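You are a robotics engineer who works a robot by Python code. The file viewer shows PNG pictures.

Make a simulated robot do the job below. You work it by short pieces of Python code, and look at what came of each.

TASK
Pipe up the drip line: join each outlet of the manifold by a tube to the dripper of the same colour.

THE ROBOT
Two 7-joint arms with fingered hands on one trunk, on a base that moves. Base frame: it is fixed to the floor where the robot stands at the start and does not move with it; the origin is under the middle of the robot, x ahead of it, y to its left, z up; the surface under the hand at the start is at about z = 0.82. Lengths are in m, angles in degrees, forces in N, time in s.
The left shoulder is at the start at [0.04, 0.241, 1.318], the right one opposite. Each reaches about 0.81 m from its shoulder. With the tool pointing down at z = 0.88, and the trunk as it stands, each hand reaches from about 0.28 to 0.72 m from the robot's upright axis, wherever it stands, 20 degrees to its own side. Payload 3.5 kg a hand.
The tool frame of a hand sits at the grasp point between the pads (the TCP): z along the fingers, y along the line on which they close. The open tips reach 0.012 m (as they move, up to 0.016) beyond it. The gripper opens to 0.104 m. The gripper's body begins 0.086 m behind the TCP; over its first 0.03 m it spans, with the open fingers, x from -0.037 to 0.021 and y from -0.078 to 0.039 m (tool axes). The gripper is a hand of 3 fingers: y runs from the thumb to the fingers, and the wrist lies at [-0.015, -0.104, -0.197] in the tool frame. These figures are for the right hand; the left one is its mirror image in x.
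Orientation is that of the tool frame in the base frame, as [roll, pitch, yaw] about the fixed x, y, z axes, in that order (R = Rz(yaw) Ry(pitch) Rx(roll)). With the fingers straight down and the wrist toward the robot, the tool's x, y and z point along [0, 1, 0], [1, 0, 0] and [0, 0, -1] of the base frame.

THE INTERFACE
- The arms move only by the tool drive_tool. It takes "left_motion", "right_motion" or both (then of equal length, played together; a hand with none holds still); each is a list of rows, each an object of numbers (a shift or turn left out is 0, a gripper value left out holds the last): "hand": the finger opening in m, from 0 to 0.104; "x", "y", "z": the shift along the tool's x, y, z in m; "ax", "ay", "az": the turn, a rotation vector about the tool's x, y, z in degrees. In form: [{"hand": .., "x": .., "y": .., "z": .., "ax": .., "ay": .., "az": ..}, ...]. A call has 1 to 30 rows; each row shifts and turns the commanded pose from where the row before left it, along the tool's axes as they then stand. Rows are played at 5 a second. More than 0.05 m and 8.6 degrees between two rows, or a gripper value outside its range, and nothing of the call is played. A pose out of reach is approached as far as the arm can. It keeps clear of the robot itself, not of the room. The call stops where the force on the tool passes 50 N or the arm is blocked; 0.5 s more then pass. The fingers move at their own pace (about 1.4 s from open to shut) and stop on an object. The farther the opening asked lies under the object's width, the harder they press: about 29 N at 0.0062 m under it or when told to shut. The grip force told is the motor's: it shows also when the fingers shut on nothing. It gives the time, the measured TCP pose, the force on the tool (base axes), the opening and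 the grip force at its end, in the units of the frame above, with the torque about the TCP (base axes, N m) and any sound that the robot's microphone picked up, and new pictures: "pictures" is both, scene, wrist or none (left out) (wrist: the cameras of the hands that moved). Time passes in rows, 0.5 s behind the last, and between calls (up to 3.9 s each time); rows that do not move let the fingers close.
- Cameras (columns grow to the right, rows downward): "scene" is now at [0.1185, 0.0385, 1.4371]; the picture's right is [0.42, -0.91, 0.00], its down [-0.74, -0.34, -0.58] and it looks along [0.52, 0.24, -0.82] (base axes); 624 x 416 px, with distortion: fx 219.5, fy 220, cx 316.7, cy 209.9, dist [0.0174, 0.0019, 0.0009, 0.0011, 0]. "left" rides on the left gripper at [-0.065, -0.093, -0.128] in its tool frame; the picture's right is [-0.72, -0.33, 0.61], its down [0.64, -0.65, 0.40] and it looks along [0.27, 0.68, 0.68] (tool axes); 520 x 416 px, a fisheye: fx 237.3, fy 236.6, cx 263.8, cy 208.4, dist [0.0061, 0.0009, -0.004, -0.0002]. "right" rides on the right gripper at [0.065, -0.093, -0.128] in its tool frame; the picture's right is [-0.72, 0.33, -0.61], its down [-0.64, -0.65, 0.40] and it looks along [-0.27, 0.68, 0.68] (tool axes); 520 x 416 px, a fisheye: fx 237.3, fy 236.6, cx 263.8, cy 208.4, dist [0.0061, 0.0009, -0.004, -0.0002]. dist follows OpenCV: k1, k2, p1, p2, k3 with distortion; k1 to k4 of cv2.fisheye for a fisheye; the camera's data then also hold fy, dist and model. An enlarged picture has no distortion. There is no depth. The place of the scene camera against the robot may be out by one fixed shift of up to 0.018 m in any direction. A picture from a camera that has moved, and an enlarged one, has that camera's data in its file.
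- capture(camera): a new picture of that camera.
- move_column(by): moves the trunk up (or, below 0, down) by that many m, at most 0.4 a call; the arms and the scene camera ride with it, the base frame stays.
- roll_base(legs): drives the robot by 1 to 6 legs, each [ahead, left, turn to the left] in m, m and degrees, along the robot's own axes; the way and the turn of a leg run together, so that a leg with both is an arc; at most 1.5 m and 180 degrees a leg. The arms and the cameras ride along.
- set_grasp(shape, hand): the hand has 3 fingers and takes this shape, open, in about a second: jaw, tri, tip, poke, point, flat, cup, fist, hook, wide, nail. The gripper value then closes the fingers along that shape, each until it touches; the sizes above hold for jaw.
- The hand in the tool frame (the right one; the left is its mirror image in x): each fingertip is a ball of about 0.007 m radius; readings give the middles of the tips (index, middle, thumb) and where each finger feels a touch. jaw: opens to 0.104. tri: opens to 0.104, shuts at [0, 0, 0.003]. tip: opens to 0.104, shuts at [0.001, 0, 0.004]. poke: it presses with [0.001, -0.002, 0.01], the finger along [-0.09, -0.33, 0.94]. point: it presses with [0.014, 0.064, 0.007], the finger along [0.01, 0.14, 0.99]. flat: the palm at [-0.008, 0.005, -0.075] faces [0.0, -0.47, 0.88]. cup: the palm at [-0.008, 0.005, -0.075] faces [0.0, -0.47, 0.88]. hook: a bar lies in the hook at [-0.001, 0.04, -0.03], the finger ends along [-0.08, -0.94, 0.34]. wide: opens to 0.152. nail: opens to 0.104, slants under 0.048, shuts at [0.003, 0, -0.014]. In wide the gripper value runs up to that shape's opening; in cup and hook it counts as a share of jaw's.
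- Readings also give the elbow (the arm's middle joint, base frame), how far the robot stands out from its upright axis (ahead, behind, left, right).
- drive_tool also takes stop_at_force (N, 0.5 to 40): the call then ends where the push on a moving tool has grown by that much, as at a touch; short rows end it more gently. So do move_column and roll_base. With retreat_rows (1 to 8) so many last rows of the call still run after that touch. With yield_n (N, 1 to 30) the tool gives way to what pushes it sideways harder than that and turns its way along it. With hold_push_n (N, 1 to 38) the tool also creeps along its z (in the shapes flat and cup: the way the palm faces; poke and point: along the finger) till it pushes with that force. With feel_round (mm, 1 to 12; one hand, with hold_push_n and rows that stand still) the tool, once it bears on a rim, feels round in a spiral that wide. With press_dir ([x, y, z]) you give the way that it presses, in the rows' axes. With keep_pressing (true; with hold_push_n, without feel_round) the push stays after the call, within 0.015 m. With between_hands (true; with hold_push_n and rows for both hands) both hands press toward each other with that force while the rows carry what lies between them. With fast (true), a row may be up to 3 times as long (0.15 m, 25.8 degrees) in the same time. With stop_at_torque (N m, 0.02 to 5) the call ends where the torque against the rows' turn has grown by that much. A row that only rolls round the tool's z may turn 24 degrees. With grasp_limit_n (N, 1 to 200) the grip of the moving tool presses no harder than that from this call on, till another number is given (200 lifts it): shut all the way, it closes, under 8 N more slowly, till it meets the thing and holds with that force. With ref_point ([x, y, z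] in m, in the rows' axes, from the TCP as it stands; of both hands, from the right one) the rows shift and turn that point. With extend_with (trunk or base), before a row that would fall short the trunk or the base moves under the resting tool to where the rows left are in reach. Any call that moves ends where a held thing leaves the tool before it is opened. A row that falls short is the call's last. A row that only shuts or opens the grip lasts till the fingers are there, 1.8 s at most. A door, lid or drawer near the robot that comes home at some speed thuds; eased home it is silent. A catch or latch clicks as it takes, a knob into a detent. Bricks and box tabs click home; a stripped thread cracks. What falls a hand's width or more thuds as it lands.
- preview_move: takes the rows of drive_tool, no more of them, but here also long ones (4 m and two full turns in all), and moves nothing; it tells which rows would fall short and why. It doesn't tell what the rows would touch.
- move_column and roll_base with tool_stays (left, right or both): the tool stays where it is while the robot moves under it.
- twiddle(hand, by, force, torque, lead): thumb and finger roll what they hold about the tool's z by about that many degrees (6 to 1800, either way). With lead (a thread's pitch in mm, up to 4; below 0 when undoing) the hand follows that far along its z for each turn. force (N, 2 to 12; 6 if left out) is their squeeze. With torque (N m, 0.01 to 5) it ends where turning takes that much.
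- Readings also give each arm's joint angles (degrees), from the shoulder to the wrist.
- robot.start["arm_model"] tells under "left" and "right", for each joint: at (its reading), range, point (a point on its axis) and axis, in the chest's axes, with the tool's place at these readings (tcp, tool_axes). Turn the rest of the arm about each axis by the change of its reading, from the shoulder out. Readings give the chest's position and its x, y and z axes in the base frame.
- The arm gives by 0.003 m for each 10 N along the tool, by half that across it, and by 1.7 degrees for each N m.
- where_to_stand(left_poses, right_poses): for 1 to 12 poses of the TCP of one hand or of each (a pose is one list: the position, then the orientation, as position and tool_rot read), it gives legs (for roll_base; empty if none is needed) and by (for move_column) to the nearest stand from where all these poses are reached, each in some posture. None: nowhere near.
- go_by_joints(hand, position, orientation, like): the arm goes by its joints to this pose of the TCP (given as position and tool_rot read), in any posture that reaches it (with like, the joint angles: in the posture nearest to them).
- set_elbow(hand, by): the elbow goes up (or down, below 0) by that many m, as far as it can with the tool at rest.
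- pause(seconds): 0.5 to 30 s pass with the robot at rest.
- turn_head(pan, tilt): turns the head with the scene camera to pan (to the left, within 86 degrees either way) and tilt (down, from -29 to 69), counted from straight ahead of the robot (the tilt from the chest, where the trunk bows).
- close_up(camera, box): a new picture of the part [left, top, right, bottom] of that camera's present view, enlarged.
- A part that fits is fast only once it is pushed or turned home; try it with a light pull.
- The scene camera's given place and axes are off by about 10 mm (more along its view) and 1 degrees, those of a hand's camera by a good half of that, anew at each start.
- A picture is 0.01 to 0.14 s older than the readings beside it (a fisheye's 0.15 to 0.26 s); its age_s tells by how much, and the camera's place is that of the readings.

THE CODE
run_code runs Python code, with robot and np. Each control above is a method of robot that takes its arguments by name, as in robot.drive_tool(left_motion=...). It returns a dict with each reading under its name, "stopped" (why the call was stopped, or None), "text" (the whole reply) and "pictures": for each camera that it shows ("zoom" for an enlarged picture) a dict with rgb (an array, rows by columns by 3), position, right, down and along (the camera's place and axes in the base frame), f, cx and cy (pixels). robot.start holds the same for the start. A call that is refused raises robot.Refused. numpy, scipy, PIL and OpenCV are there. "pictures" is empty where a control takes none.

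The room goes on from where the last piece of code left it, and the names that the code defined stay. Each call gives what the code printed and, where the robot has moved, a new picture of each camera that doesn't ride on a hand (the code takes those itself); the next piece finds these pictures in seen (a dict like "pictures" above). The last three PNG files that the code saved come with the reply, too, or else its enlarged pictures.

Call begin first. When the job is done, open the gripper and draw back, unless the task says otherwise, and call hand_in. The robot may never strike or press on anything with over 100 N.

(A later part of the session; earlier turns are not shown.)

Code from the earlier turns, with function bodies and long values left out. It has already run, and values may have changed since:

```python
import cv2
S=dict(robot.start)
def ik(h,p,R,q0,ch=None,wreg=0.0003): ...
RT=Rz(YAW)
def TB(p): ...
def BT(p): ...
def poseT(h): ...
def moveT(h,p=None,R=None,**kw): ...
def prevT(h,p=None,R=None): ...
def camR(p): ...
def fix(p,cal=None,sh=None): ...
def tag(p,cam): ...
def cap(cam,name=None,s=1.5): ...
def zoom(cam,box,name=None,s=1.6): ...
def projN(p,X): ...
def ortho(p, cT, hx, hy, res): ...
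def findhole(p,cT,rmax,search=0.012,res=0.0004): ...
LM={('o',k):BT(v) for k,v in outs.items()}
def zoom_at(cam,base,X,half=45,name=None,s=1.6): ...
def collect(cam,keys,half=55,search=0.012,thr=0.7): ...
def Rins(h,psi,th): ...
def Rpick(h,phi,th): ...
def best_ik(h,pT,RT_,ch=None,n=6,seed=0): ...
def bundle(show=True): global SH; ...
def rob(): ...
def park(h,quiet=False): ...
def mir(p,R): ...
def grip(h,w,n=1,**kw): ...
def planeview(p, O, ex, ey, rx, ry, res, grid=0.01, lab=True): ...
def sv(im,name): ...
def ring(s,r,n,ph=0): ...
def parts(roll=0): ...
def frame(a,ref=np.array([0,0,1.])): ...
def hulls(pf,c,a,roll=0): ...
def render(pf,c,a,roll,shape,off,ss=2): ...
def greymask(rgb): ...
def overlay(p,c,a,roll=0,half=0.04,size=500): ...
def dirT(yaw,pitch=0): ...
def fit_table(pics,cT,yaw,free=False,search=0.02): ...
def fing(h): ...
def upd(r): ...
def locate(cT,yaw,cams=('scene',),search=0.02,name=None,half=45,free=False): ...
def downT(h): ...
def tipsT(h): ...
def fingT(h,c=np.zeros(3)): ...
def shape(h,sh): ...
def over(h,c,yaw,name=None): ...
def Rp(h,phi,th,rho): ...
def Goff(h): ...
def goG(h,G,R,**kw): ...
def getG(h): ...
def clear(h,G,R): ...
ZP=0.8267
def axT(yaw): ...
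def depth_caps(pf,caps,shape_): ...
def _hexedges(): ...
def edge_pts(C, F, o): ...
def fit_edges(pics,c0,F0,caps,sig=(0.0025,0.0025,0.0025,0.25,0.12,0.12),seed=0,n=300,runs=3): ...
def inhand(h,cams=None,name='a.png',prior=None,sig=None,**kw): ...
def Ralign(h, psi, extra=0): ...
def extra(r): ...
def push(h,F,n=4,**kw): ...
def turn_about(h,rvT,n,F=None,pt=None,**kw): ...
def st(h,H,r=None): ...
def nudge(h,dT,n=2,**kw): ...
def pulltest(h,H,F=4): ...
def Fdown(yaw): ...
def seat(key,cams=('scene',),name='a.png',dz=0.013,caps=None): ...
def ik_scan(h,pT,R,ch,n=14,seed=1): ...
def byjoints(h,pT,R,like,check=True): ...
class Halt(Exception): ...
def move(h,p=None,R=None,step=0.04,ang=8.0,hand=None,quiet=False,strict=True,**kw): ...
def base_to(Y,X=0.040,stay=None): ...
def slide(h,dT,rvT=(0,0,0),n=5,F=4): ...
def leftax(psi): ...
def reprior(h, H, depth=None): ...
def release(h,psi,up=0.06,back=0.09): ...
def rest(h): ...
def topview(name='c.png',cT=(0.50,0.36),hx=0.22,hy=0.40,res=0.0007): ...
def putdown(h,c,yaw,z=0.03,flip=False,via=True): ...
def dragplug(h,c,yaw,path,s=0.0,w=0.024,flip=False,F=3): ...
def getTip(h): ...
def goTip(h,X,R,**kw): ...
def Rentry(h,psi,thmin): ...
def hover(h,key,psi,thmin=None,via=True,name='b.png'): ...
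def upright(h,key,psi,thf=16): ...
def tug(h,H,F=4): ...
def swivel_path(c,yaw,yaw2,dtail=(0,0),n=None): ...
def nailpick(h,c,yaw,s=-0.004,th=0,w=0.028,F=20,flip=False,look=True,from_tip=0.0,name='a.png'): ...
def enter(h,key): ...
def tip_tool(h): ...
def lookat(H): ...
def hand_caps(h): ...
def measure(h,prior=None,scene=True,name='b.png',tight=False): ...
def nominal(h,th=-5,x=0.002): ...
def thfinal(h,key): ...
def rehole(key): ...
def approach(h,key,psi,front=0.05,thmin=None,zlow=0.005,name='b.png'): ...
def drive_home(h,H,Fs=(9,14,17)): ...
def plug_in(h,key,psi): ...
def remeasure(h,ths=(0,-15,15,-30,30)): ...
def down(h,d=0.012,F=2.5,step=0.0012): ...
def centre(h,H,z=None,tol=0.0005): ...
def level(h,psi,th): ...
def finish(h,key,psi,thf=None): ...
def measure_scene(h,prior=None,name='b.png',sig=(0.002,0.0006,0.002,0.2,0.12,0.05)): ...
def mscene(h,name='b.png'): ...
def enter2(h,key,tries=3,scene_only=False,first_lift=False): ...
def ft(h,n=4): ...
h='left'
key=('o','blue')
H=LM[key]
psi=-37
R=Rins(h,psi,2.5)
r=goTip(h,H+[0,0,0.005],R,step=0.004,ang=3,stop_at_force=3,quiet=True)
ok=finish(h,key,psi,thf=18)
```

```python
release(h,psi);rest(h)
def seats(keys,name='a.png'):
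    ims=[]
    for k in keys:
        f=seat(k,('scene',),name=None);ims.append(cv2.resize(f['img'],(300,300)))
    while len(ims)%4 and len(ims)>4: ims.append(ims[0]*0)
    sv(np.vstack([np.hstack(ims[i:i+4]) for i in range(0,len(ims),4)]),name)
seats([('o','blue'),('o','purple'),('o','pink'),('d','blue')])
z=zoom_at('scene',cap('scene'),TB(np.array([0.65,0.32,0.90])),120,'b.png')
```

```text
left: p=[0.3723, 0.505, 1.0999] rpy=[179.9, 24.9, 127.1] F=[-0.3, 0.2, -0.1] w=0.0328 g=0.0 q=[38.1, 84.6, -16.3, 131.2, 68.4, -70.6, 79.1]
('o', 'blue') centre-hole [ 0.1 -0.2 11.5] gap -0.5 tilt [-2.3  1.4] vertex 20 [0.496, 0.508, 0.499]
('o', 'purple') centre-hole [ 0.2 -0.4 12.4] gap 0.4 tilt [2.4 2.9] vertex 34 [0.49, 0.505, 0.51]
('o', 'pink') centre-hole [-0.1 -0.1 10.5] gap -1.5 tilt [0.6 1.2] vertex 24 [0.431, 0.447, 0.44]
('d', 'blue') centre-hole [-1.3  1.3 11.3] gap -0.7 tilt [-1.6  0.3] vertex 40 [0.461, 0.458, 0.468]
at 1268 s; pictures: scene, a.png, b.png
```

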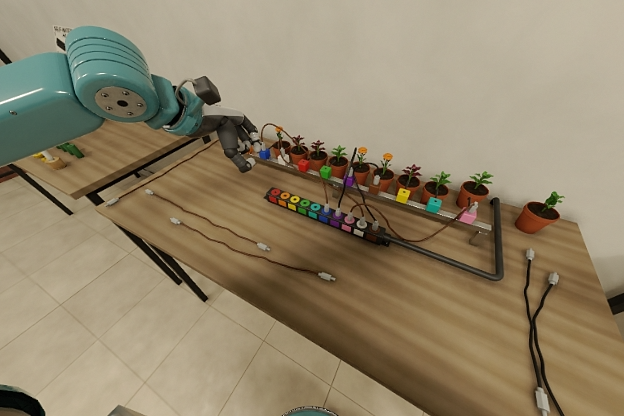

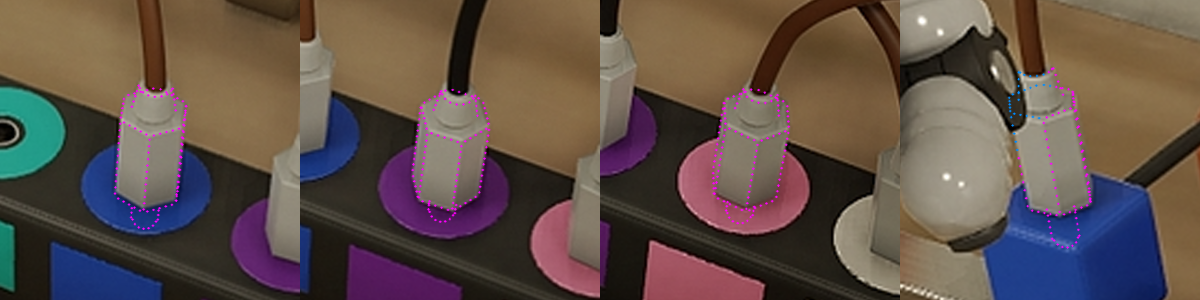

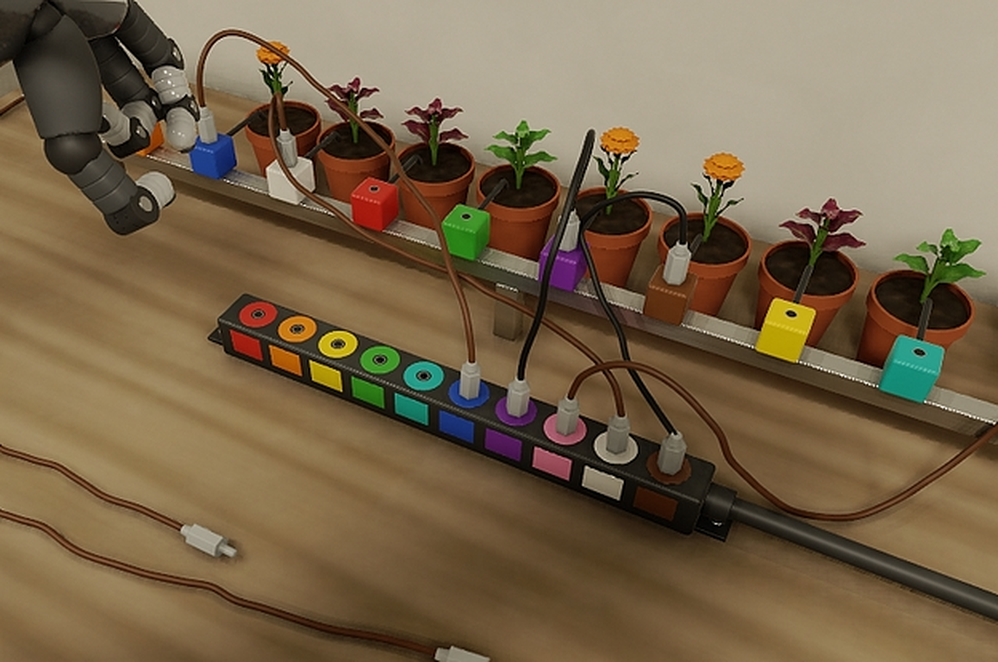

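```python
h='right';key=('d','teal');psi=25
base_to(0.38,0.06);lookat(np.array([0.45,0.24,0]))
f=locate([0.438,0.244],-82)
nailpick(h,f['c'],f['yaw'],s=-0.0055,F=14)
goG(h,getG(h)+[0.0,-0.03,0.05],poseT(h)[1],step=0.015,quiet=True)
goG(h,[0.44,-0.11,0.89],Rpick(h,-90,0),step=0.02,ang=6)
goG(h,[0.55,-0.02,0.98],Rins(h,35,40),step=0.02,ang=6)
base_to(0.295,0.06);lookat(np.array([0.55,0.2,0]))
measure(h,prior=nominal(h),scene=False)
z=zoom_at('scene',cap('scene'),TB(np.array([0.55,0.2,0.88])),130,'c.png')
```

```text
base (array([0.0582, 0.3807, 1.2183]), np.float64(0.11329261885452269))
plug [0.4405 0.2421 0.8267] yaw -81.7 score 0.85
plug [0.4388 0.2445 0.8267] yaw -82.0 score 0.71
  w 0.0279 g 0.1 F [-0.9, 0.4, 1.6] | idx [20.0, 8.5, 0.6] [15.8, 11.9, -6.3] | mid  None | th [-21.9, 2.6, 0.9] None
  w 0.009 g 13.6 F [0.5, 0.9, -0.6] | idx [8.6, 4.5, -0.6] [5.8, 2.7, 0.5] | mid  None | th [-13.2, -2.1, 0.2] [-9.1, -0.3, -0.8]
right: p=[0.4547, -0.0185, 0.873] rpy=[-179.6, 0.1, 101.8] F=[-0.8, 0.1, -0.6] w=0.0089 g=13.8 q=[21.9, 93.1, -46.0, 105.2, 62.6, -25.5, 32.2]
right: p=[0.5482, 0.1037, 0.9697] rpy=[-179.8, -50.4, 47.1] F=[-0.4, 0.5, -0.5] w=0.008 g=14.6 q=[27.6, 78.8, -40.4, 116.9, 13.5, -44.6, 138.5]
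base (array([0.0592, 0.2947, 1.2177]), np.float64(0.10322014541533342))
in hand [ -0.8   0.2 -15.6] theta -5.2 side 4.1 [0.468, 0.468, 0.463, 0.462]
at 1298 s; pictures: scene, a.png, b.png, c.png
```

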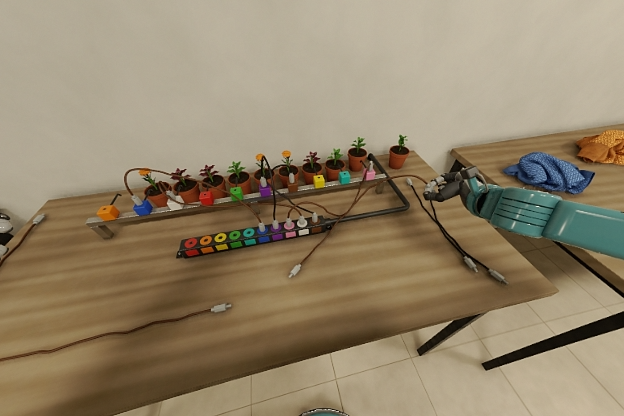

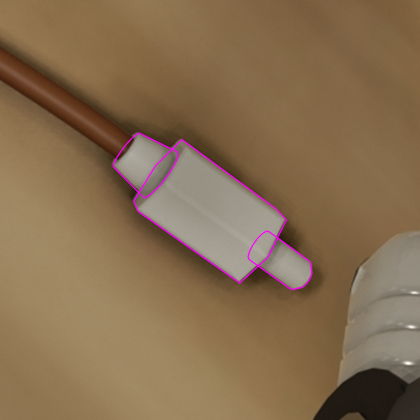

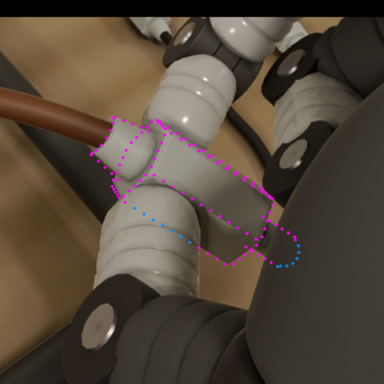

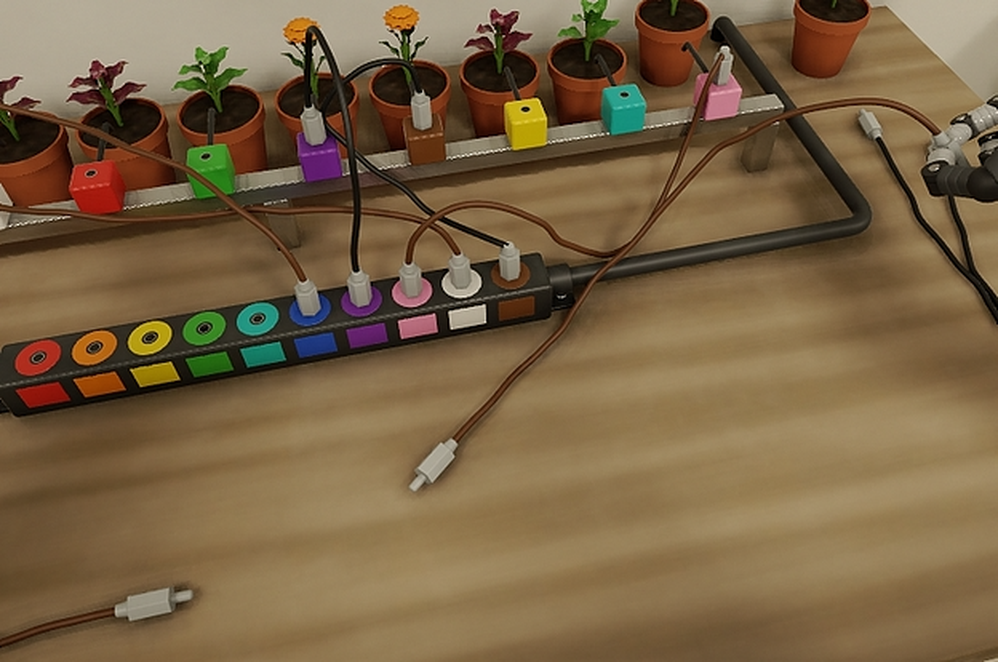

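```python
H=LM[key];lookat(H);rehole(key)
goG(h,[0.60,0.02,1.0],Rins(h,psi,15),step=0.02,ang=6,quiet=True)
approach(h,key,psi,front=0.035)
z=zoom_at('scene',cap('scene'),TB(np.array([0.66,0.10,0.92])),85,'a.png')
```

```text
hole ('d', 'teal') [ 1.  -1.6  0. ] 0.92
hole not seen ('d', 'teal')
in hand [ -2.6   0.  -14.7] theta -5.8 side -0.8 [0.487, 0.487, 0.487, 0.487] 
in hand [ -2.   -0.5 -14.9] theta -6.3 side 3.6 [0.468, 0.466, 0.466, 0.466]  scene off [-0.3 -1.7  0.5] [0.469, 0.469]
  tip-hole [-1.2 -2.4  5.4] tilt [-6.7 -7.8] F [-0.8 -0.8 -0.6]  g 14.4 touch x-x 
  q [35.5, 7.5, -16.6, 66.7, -64.8, -24.9, 166.5] elbow [0.2489 0.0239 0.967 ]
at 1309 s; pictures: scene, b.png, a.png
```

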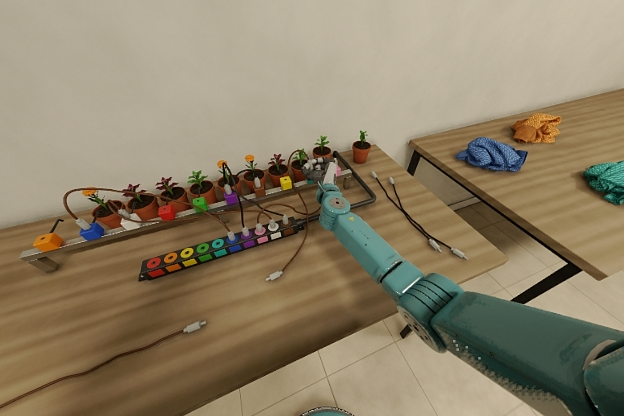

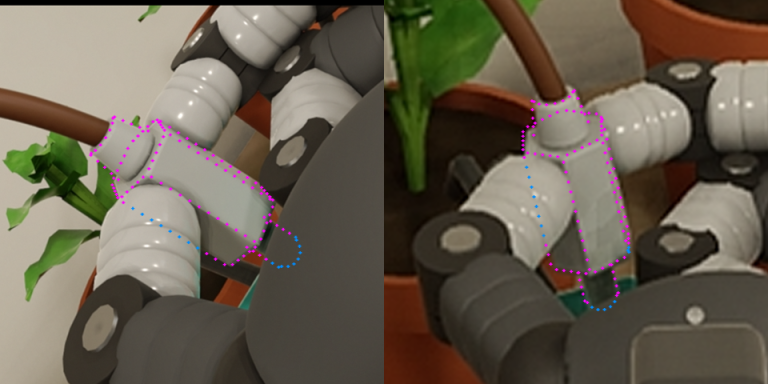

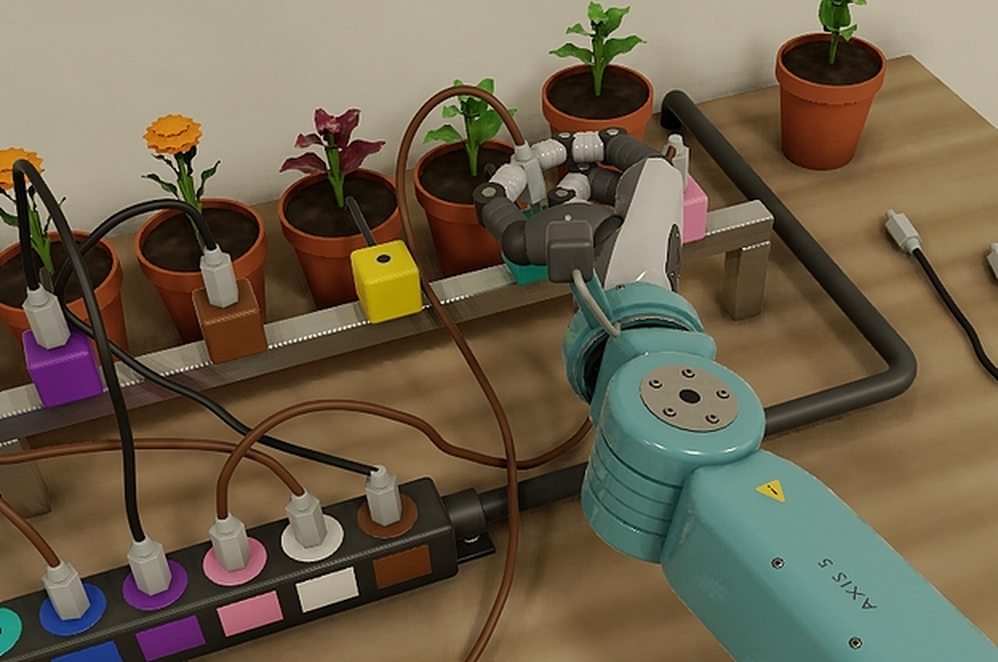

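```python
ok=enter2(h,key,tries=3);print(ok)
if ok: ok=finish(h,key,psi,thf=14)
f=seat(key,('scene',))
```

```text
tip-hole [-0.3 -0.2 -0. ] tilt [-6.5 -7.5] F [-0.2  0.1  1.2]  g 13.6 touch x-x 
  tip-hole [-0.5  0.6 -1. ] tilt [-6.5 -7.6] F [ 0.4 -0.1  3.3]  lever mm [11. -3.] g 13.6 touch x-x 
in hand [ -2.1  -0.6 -14.5] theta -7.1 side 3.4 [0.496, 0.495, 0.495, 0.494]  scene off [ 0.1 -1.8  1. ] [0.503, 0.503]
  tip-hole [-0.2  0.7 -0.5] tilt [-7.3 -7.8] F [ 0.4 -0.1  3.3]  lever mm [10. -4.] g 13.6 touch x-x 
in hand [ -2.4  -0.6 -14.3] theta -7.5 side 2.1 [0.492, 0.492, 0.488, 0.485]  scene off [-0.7 -1.2 -0.3] [0.51, 0.51]
  tip-hole [-2.3  1.6  2.1] tilt [-8.2 -6.7] F [-0.1  0.4  0. ]  g 14.1 touch x-x 
  tip-hole [0.3 0.4 1.7] tilt [-8.2 -6.7] F [0.5 1.1 0.2]  g 14.4 touch x-x 
  tip-hole [ 0.2 -1.5 -5.7] tilt [-8.1 -6.9] F [0.4 0.5 4.3]  lever mm [ 6. -3.] g 13.5 touch x-x 
in hand [ -2.7  -0.5 -12.3] theta -8.4 side 1.0 [0.513, 0.512, 0.512, 0.508]  scene off [ 0.2 -2.2  1.4] [0.467, 0.467]
  tip-hole [ 2.4 -1.5 -4.4] tilt [-9.4 -6.3] F [0.4 0.5 4.3]  lever mm [ 4. -3.] g 13.5 touch x-x 
in hand [ -4.6  -0.5 -13.3] theta -8.7 side -0.2 [0.513, 0.513, 0.501, 0.501]  scene off [ 0.3 -1.5  1.2] [0.512, 0.511]
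  tip-hole [ 1.  -0.8 -2.7] tilt [-10.4  -5.3] F [-0.5  0.3 -0.5]  g 13.3 touch x-x 
  tip-hole [0.4 0.  2.9] tilt [-10.4  -5.3] F [ 0.2 -0.9  0.5]  g 13.8 touch x-x 
  tip-hole [ 0.8  0.7 -4.9] tilt [-10.2  -5.4] F [ 1.2 -1.4  1.8]  g 13.6 touch x-x 
in hand [ -4.   -0.1 -12.6] theta -7.4 side 1.1 [0.519, 0.519, 0.518, 0.518]  scene off [-0.1 -3.   1.3] [0.466, 0.465]
  tip-hole [ 1.9 -1.1 -4.4] tilt [-8.6 -6. ] F [ 1.2 -1.4  1.8]  g 13.6 touch x-x 
True
  tip-hole [-0.7 -3.5 -5.3] tilt [-11.2  -7.3] F [2.7 0.1 3.5]  lever mm [2. 4.] g 14.1 touch x-x 
  tip-hole [ 3.5  0.5 -8.4] tilt [0. 0.] F [4.8 0.  3.2]  lever mm [-0. -5.] g 13.8 touch x-x 
  tip-hole [ 4.4 -0.2 -9.7] tilt [ 0.4 -0. ] F [ 3.8 -0.7  7.6]  lever mm [-3.  2.] g 25.1 touch x-x 
  tip-hole [  3.2  -0.8 -15.7] tilt [ 0.3 -0.1] F [ 3.9 -0.6  9. ]  lever mm [-10.   6.] g 25.0 touch x-x 
   >> heard: snap
SNAP
('d', 'teal') centre-hole [ 0.4  0.  13.7] gap 1.7 tilt [ 3.1 -0.8] vertex 38 [0.22, 0.252, 0.276]
at 1334 s; pictures: scene, b.png, a.png
```

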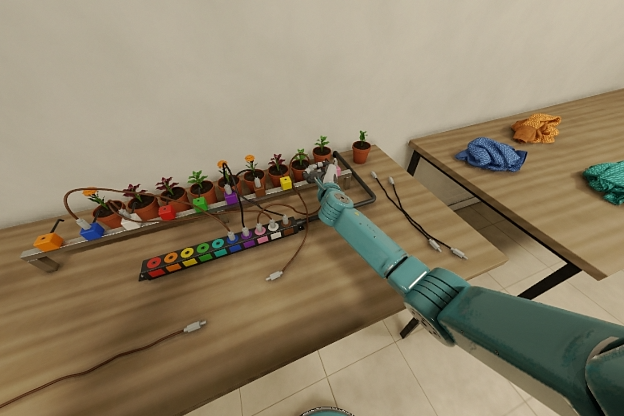

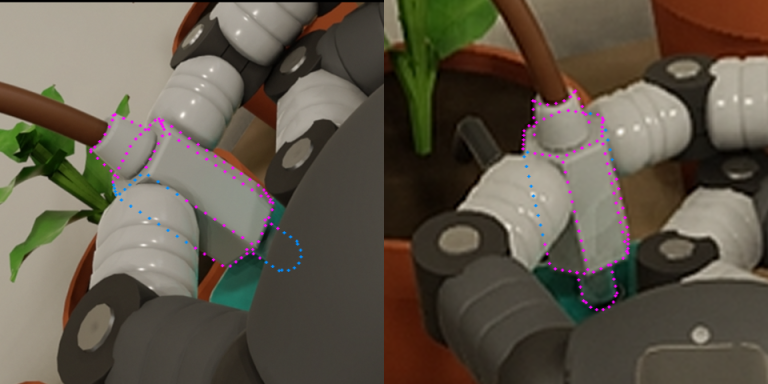

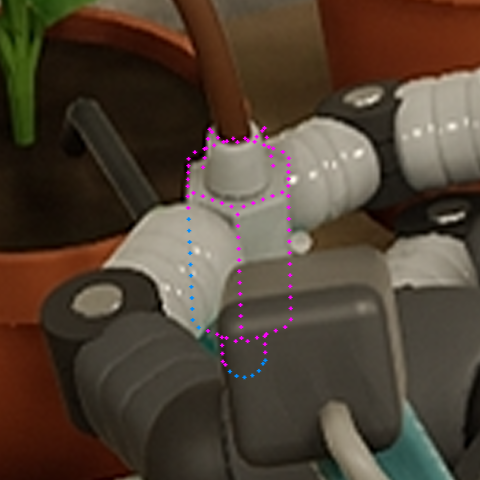

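```python
release(h,psi);rest(h);seats([key,('d','pink'),('o','brown'),('d','brown')])
base_to(0.05,0.06);lookat(np.array([0.5,0.25,0]))
topview('c.png',(0.55,0.25),0.25,0.45,0.0008)
```

```text
right: p=[0.4675, 0.0623, 1.101] rpy=[179.8, -24.6, 77.1] F=[0.7, -0.4, -0.3] w=0.0324 g=0.0 q=[37.1, 82.6, -13.4, 131.2, 68.2, -73.5, 78.3]
('d', 'teal') centre-hole [ 0.  -0.2 12.5] gap 0.5 tilt [ 1.5 -1.9] vertex 35 [0.545, 0.556, 0.563]
('d', 'pink') centre-hole [ 0.   0.1 11.6] gap -0.4 tilt [ 2.  -1.5] vertex 25 [0.441, 0.459, 0.454]
('o', 'brown') centre-hole [ 0.2 -0.7 13.7] gap 1.7 tilt [ 1.6 -0.1] vertex 38 [0.505, 0.509, 0.52]
('d', 'brown') centre-hole [ 0.1 -1.4 13.3] gap 1.3 tilt [-1.9  0.7] vertex 47 [0.549, 0.532, 0.553]
base (array([0.061 , 0.0489, 1.2159]), np.float64(0.10443010769098926))
at 1346 s; pictures: scene, a.png, c.png
```

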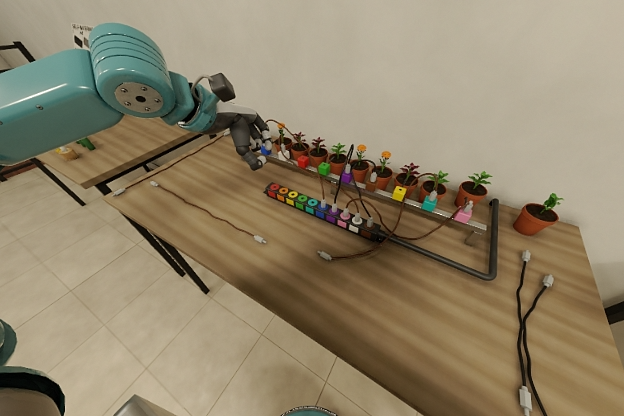

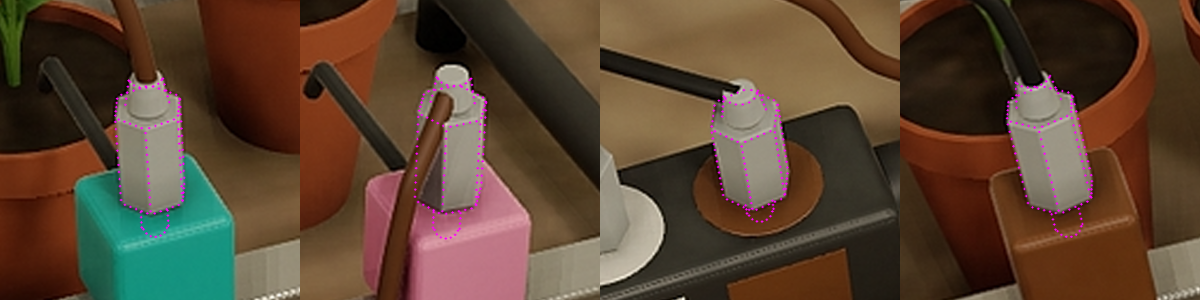

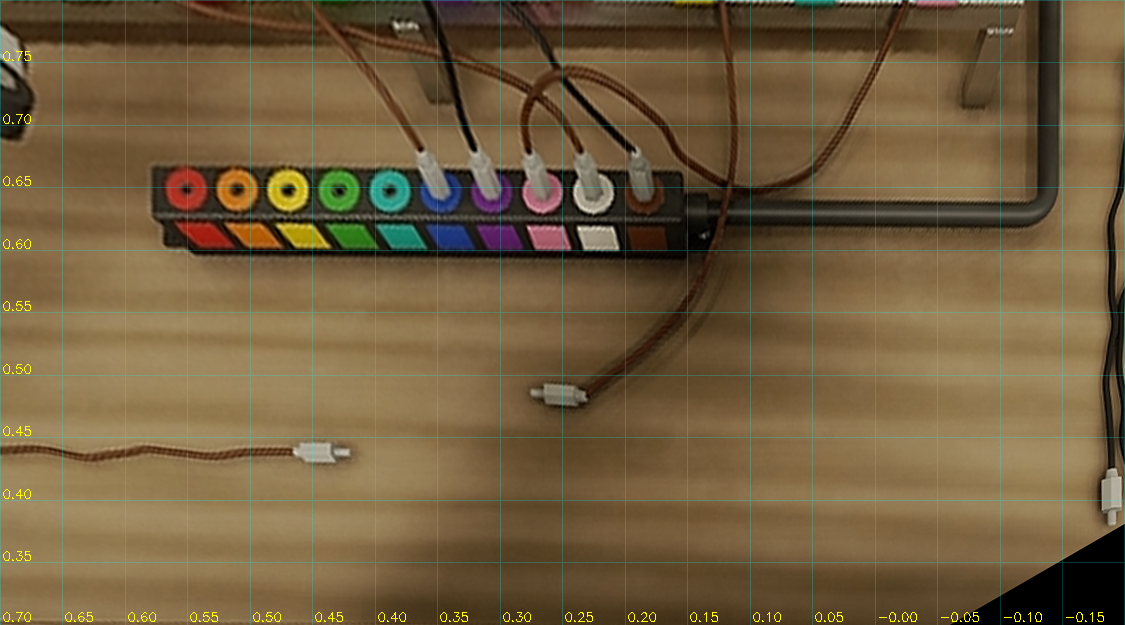

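```python
h='left';key=('o','teal');psi=-33
f=locate([0.484,0.25],85)
nailpick(h,f['c'],f['yaw'],s=-0.0055,F=14)
goG(h,getG(h)+[0.01,0.0,0.07],poseT(h)[1],step=0.015,quiet=True)
goG(h,[0.53,0.27,0.95],Rins(h,-50,35),step=0.02,ang=6)
base_to(0.128,0.06);H=LM[key]
approach(h,key,psi,thmin=4)
z=zoom_at('scene',cap('scene'),TB(np.array([0.65,0.25,0.92])),95,'c.png')
```

```text
plug [0.4838 0.2507 0.8267] yaw 86.2 score 0.57
plug [0.4855 0.2518 0.8267] yaw 85.9 score 0.71
  w 0.0274 g 0.1 F [-0.7, 0.6, 0.7] | idx [22.3, -5.7, 2.0] [17.7, -9.6, -5.3] | mid  None | th [-20.4, -2.8, 2.5] None
  w 0.0084 g 14.2 F [-0.5, 0.2, 0.3] | idx [10.0, -1.7, -0.7] [5.9, -2.3, -0.3] | mid  None | th [-13.7, 0.2, 0.4] [-9.2, -0.4, -2.6]
left: p=[0.471, 0.366, 0.9409] rpy=[179.3, 55.1, 141.6] F=[-0.2, -0.1, 0.3] w=0.0082 g=14.4 q=[10.6, 41.1, -21.3, 124.9, 5.9, -53.2, 105.7]
base (array([0.0601, 0.127 , 1.2153]), np.float64(0.11128311621723519))
hole not seen ('o', 'teal')
in hand [  0.   -1.  -12.2] theta -2.9 side -0.4 [0.592, 0.592, 0.592, 0.592] 
in hand [  0.5  -1.7 -13.6] theta -1.5 side -0.9 [0.552, 0.552, 0.552, 0.551]  scene off [0.2 0.6 0.4] [0.342, 0.341]
  tip-hole [-1.8  1.3  5.1] tilt [-4.8  2.5] F [-0.1  0.3 -0.6]  g 13.7 touch x-x 
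  q [11.2, 0.6, 2.0, 85.9, -31.2, -3.7, 118.9] elbow [0.1331 0.3697 0.9151]
at 1377 s; pictures: scene, a.png, b.png, c.png
```

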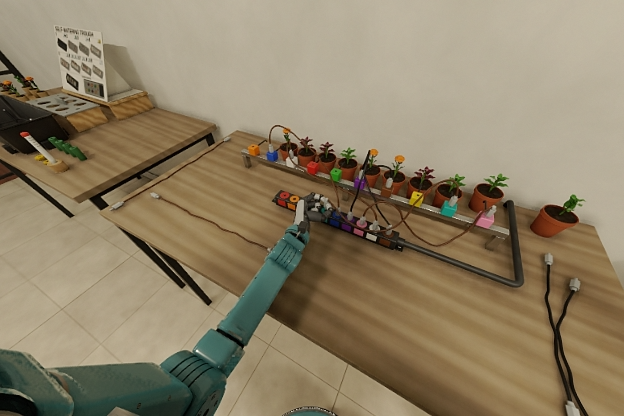

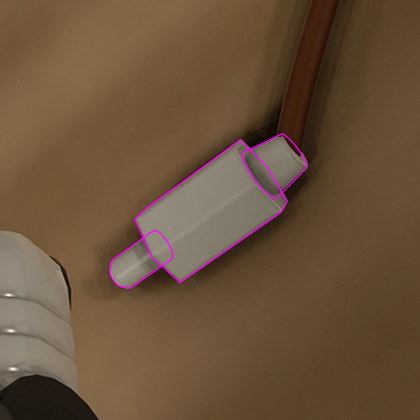

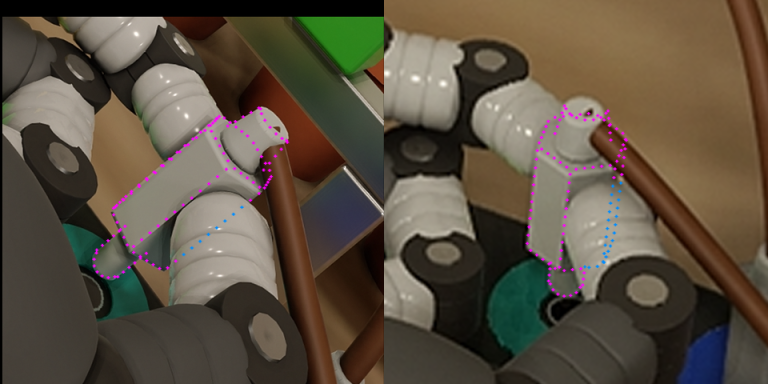

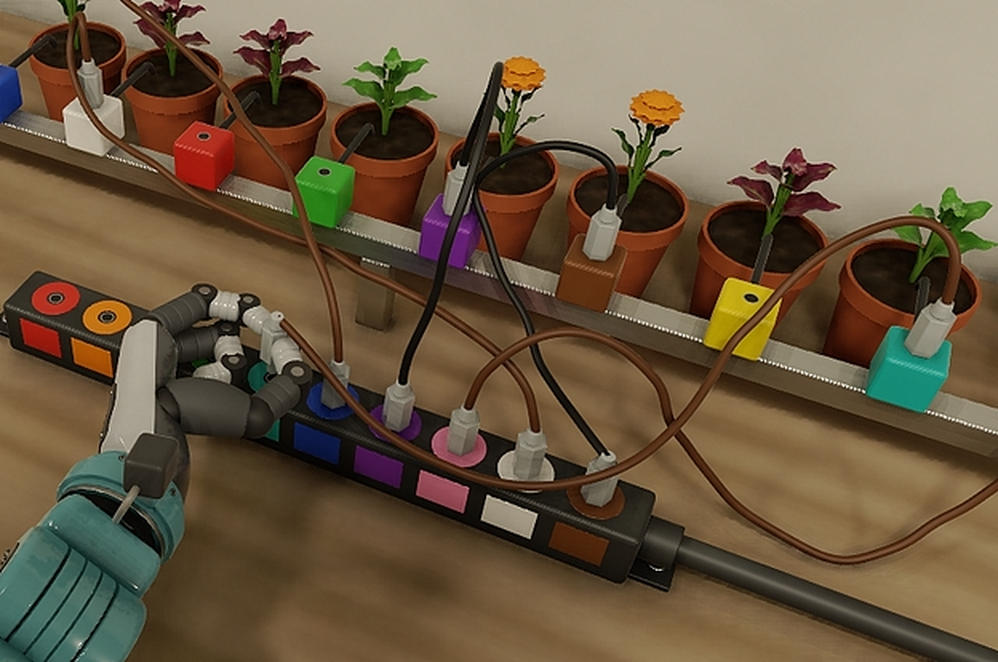

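```python
ok=enter2(h,key,tries=3);print(ok)
if ok: ok=finish(h,key,psi,thf=20)
f=seat(key,('scene',))
```

```text
tip-hole [-0.2 -1.3  1.2] tilt [-4.8  2.5] F [-0.4 -0.3 -0.3]  g 14.0 touch x-x 
  tip-hole [-0.2  0.8 -1.7] tilt [-4.8  2.7] F [-0.7  0.7  2.6]  lever mm [7. 6.] g 13.5 touch x-x 
in hand [  1.6  -2.  -11.6] theta -1.0 side -0.7 [0.556, 0.545, 0.545, 0.544]  scene off [0.4 0.1 0.4] [0.377, 0.376]
  tip-hole [ 1.6 -0.9 -3. ] tilt [-4.3  2.6] F [-0.7  0.7  2.6]  lever mm [5. 8.] g 13.5 touch x-x 
in hand [  0.5  -1.5 -12.9] theta 0.0 side -1.3 [0.557, 0.557, 0.557, 0.557]  scene off [0.2 0.5 0.4] [0.365, 0.364]
  tip-hole [-0.3 -2.2  1.6] tilt [-3.8  1.4] F [ 0.7 -0.   0.2]  g 13.7 touch x-x 
  tip-hole [-0.9 -0.9  1.3] tilt [-3.8  1.4] F [0.2 0.1 0.2]  g 14.3 touch x-x 
  tip-hole [-0.9 -0.3 -3.7] tilt [-3.7  1.5] F [0.4 0.  3. ]  lever mm [10. -3.] g 14.0 touch x-x 
in hand [  1.9  -1.7 -14.8] theta 4.4 side 3.3 [0.523, 0.522, 0.489, 0.489]  scene off [ 1.3 -0.3  1.1] [0.373, 0.373]
  tip-hole [ 1.   0.4 -4.2] tilt [2.4 2.9] F [0.4 0.  3. ]  lever mm [ 8. -4.] g 14.0 touch x-x 
True
  tip-hole [ 0.5  1.6 -6.2] tilt [-1.3  5.5] F [0.4 1.4 3.1]  lever mm [18. -6.] g 13.9 touch x-x 
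  tip-hole [ 1.7  0.7 -6.5] tilt [ 0. -0.] F [ 1.4 -0.5  4.7]  lever mm [-1. -1.] g 13.6 touch x-x 
  tip-hole [ 1.9 -0.  -8.2] tilt [ 0.4 -0. ] F [ 3.1 -1.1  8.4]  lever mm [1. 4.] g 25.0 touch x-x 
  tip-hole [ 1.7 -0.4 -8. ] tilt [ 0.5 -0. ] F [ 1.8 -0.1 13. ]  lever mm [3. 3.] g 24.6 touch x-x 
  tip-hole [  2.4   0.4 -10.1] tilt [ 0.6 -0. ] F [ 1.6  0.9 16.4]  lever mm [4. 1.] g 25.0 touch x-x 
  tip-hole [  0.4  -0.5 -12.9] tilt [0.6 0.1] F [ 2.4  0.8 12.7]  lever mm [ 3. 11.] g 25.1 touch xxx 
   >> heard: snap
SNAP
('o', 'teal') centre-hole [-0.2  0.1 11.9] gap -0.1 tilt [-0.9  2.2] vertex 24 [0.333, 0.348, 0.344]
at 1398 s; pictures: scene, b.png, a.png
```

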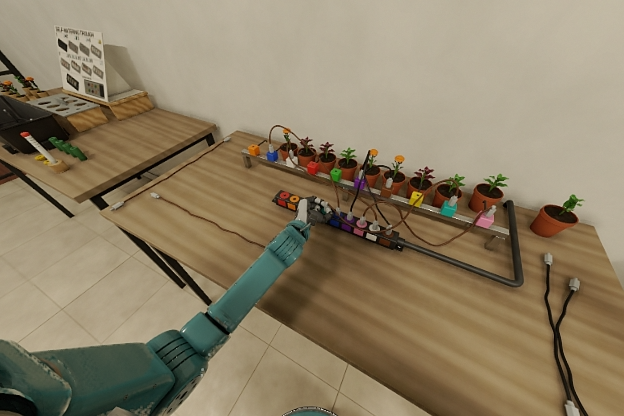

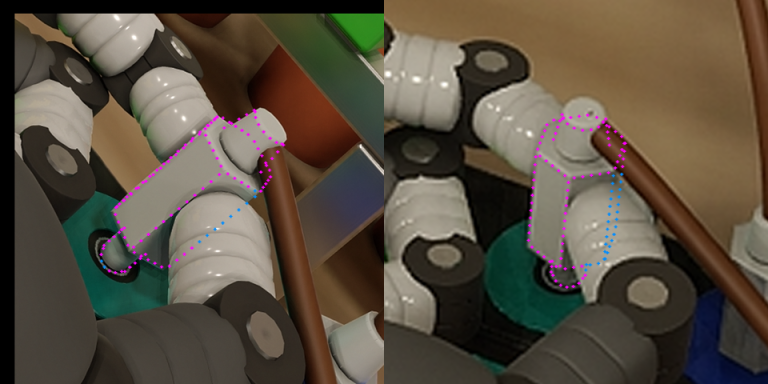

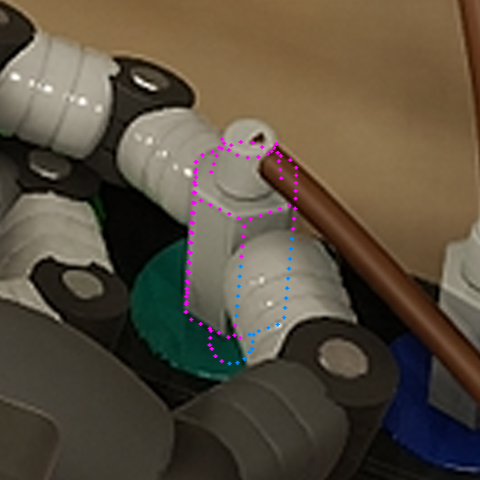

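```python
release(h,psi);rest(h);seats([key,('o','blue'),('o','purple'),('d','teal')])
z=zoom_at('scene',cap('scene'),TB(np.array([0.65,0.35,0.90])),110,'b.png')
lookat(np.array([0.55,-0.2,0]))
topview('c.png',(0.55,-0.08),0.28,0.30,0.0007)
```

```text
left: p=[0.3649, 0.5453, 1.0992] rpy=[-180.0, 25.0, 126.8] F=[-0.3, 0.5, -0.7] w=0.0317 g=0.1 q=[33.4, 80.3, -8.4, 130.7, 68.3, -75.2, 76.6]
('o', 'teal') centre-hole [-0.2  0.1 11.7] gap -0.3 tilt [-3.9  1. ] vertex 14 [0.446, 0.451, 0.432]
('o', 'blue') centre-hole [-0.1 -0.4 11.5] gap -0.5 tilt [-2.9  0.5] vertex 16 [0.404, 0.411, 0.39]
('o', 'purple') centre-hole [ 0.1 -0.3 12.5] gap 0.5 tilt [2.5 2.5] vertex 36 [0.47, 0.452, 0.486]
('d', 'teal') centre-hole [-0.1  0.5 10.6] gap -1.4 tilt [-2.1 -0.6] vertex 34 [0.475, 0.487, 0.484]
at 1407 s; pictures: scene, a.png, b.png, c.png
```

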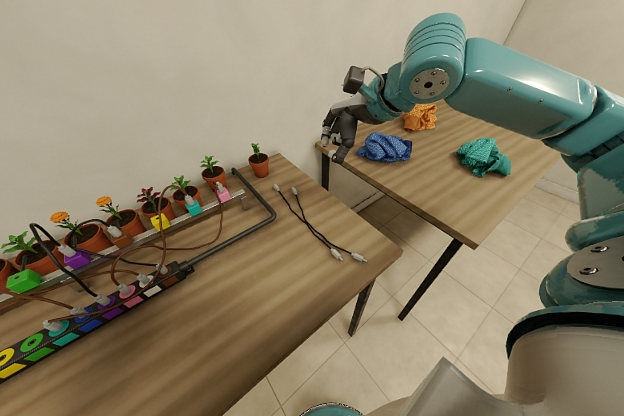

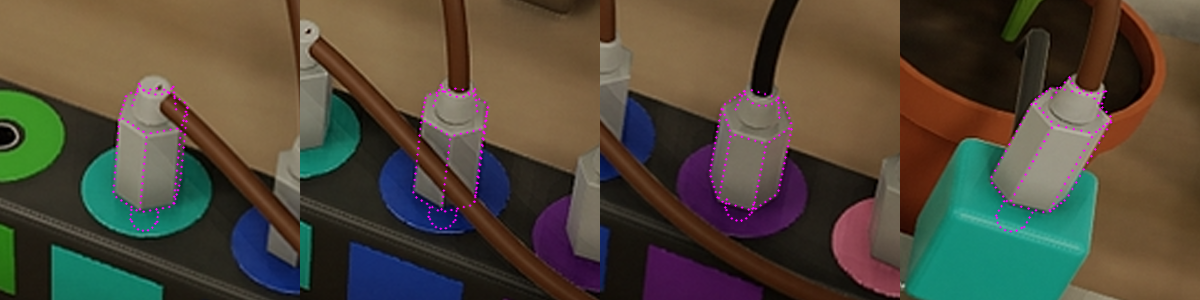

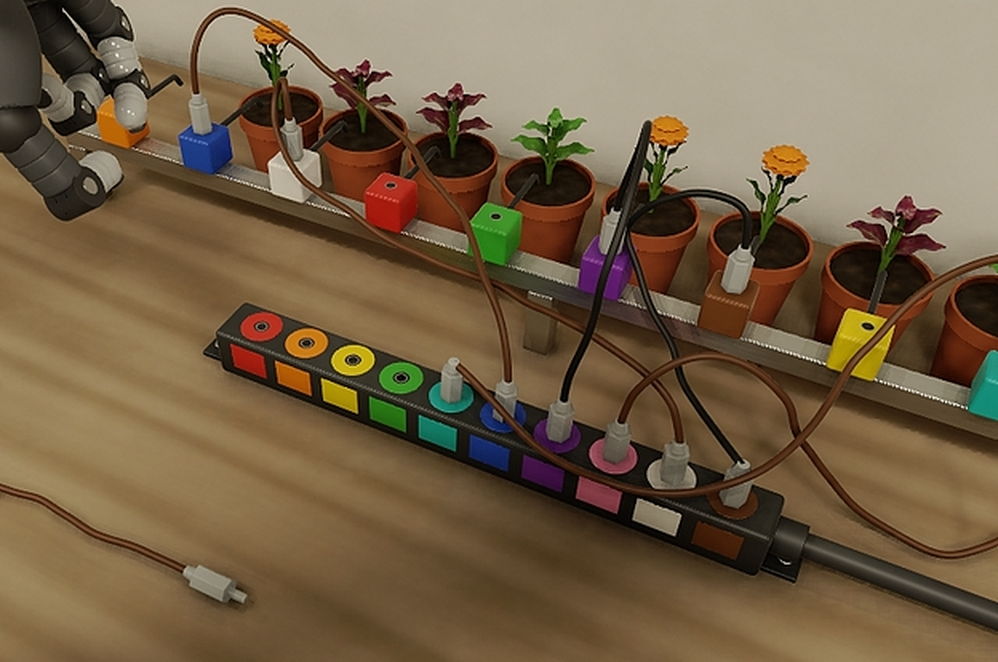

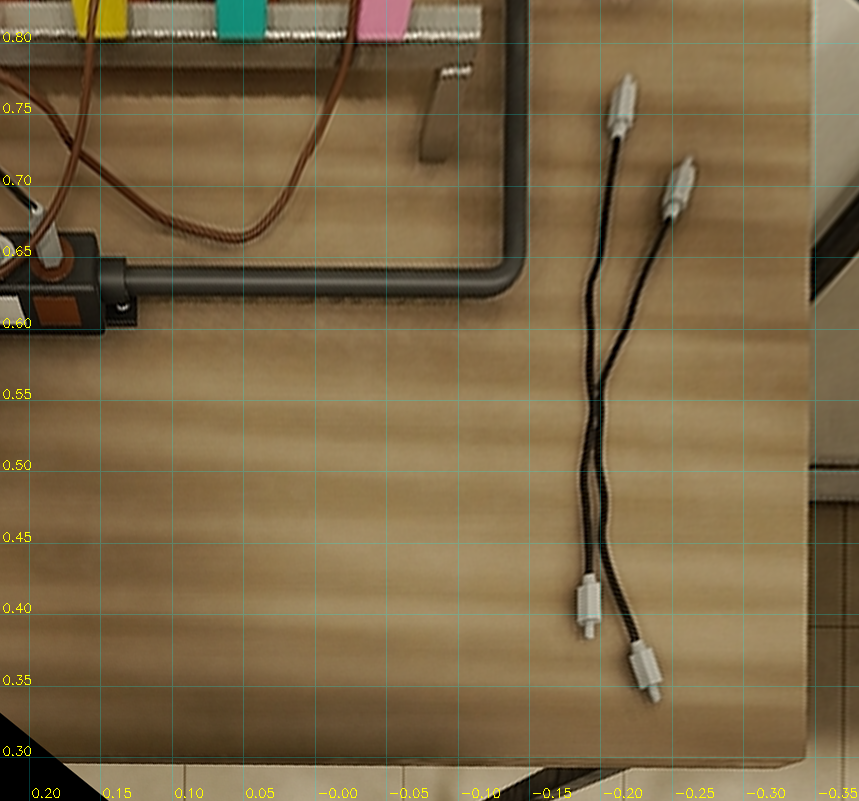

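```python
base_to(-0.08,0.03);lookat(np.array([0.5,-0.2,0]))
z=zoom_at('scene',cap('scene'),TB(np.array([0.48,-0.2,ZP])),75,'a.png')
f3=locate([0.405,-0.193],180);f4=locate([0.362,-0.232],-162)
h='right'
print(prevT(h,np.array([0.362,-0.232,ZP+0.05]),Rpick(h,18,0))['text'][:200])
```

```text
base (array([ 0.0279, -0.0811,  1.2146]), np.float64(0.023008403678108635))
plug [ 0.4062 -0.1906  0.8267] yaw 180.2 score 0.78
plug [ 0.3611 -0.23    0.8267] yaw -160.3 score 0.83
every row is in reach
right fingertips at the last pose, as now bent (base frame): [[0.389, -0.131, 0.891], [0.413, -0.15, 0.925], [0.413, -0.173, 0.892]]
at 1411 s; pictures: scene, a.png
```

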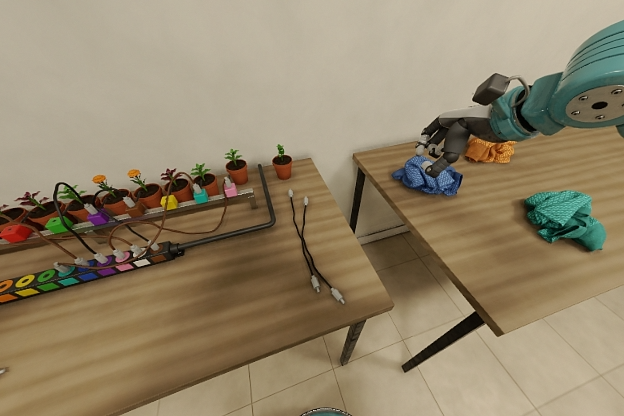

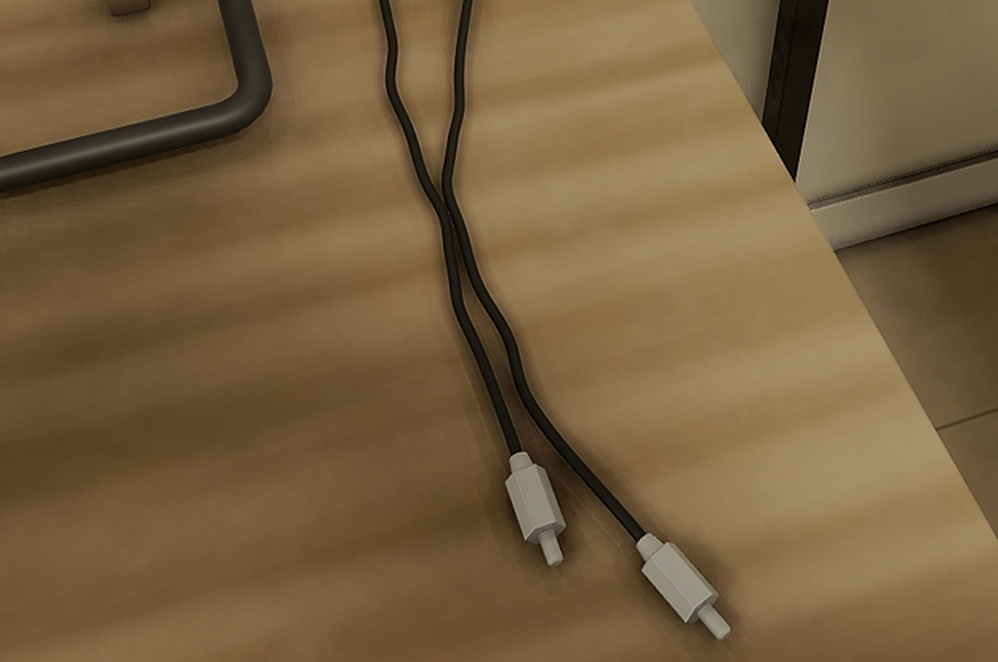

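```python
dragplug(h,f4['c'],f4['yaw'],[(0.366,-0.282,-165)],flip=True)
p,R=poseT(h);moveT(h,p+[0.0,-0.05,0.04],R,quiet=True)
f4=locate([0.366,-0.282],-165);f3=locate(f3['c'],f3['yaw'])
z=zoom_at('scene',cap('scene'),TB(np.array([0.44,-0.22,ZP])),65,'b.png')
nailpick(h,f3['c'],f3['yaw'],s=-0.003,F=14,flip=True)
goG(h,getG(h)+[-0.02,0.02,0.025],poseT(h)[1],step=0.015,quiet=True)
goG(h,[0.36,-0.10,0.865],Rpick(h,-45,0),step=0.015,ang=6,quiet=True)
putdown(h,[0.39,0.05],95,flip=True)
rest(h)
topview('c.png',(0.55,-0.05),0.28,0.30,0.0007)
```

```text
w 0.0228 g 0.0 F [0.0, -0.7, 2.8] | idx [-6.6, 17.7, 2.1] [-8.9, 18.6, -7.1] | mid  None | th [7.8, -19.0, 2.1] None
  w 0.0109 g 3.0 F [-0.2, -0.3, 3.3] | idx [-4.3, 11.6, 1.7] [-4.3, 9.2, -1.4] | mid  None | th [5.5, -14.0, 2.9] [3.3, -7.5, -0.1]
  w 0.011 g 2.9 F [-0.3, -0.5, -0.5] | idx [-3.5, 10.4, -0.8] [-2.5, 5.0, -1.8] | mid  None | th [3.5, -14.4, 0.2] [2.7, -9.4, -2.7]
plug [ 0.366  -0.2872  0.8267] yaw -160.6 score 0.87
plug [ 0.4061 -0.1906  0.8267] yaw 180.2 score 0.87
plug [ 0.4053 -0.1896  0.8267] yaw 180.0 score 0.69
  w 0.0278 g 0.0 F [1.0, -1.2, 1.0] | idx [3.8, 21.5, -0.5] [-0.4, 17.4, -7.0] | mid  None | th [4.0, -21.5, 1.2] None
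  w 0.0086 g 14.5 F [0.3, 0.8, -1.1] | idx [-2.3, 9.7, -0.8] [-1.9, 6.5, 0.3] | mid  None | th [-1.2, -13.8, 0.3] [-0.5, -9.6, -2.0]
right: p=[0.5456, -0.3036, 1.0998] rpy=[180.0, -25.3, 77.2] F=[-0.4, 0.3, 0.6] w=0.0304 g=0.1 q=[63.0, 80.4, -42.2, 124.3, 67.2, -69.8, 76.9]
at 1462 s; pictures: scene, b.png, a.png, c.png
```

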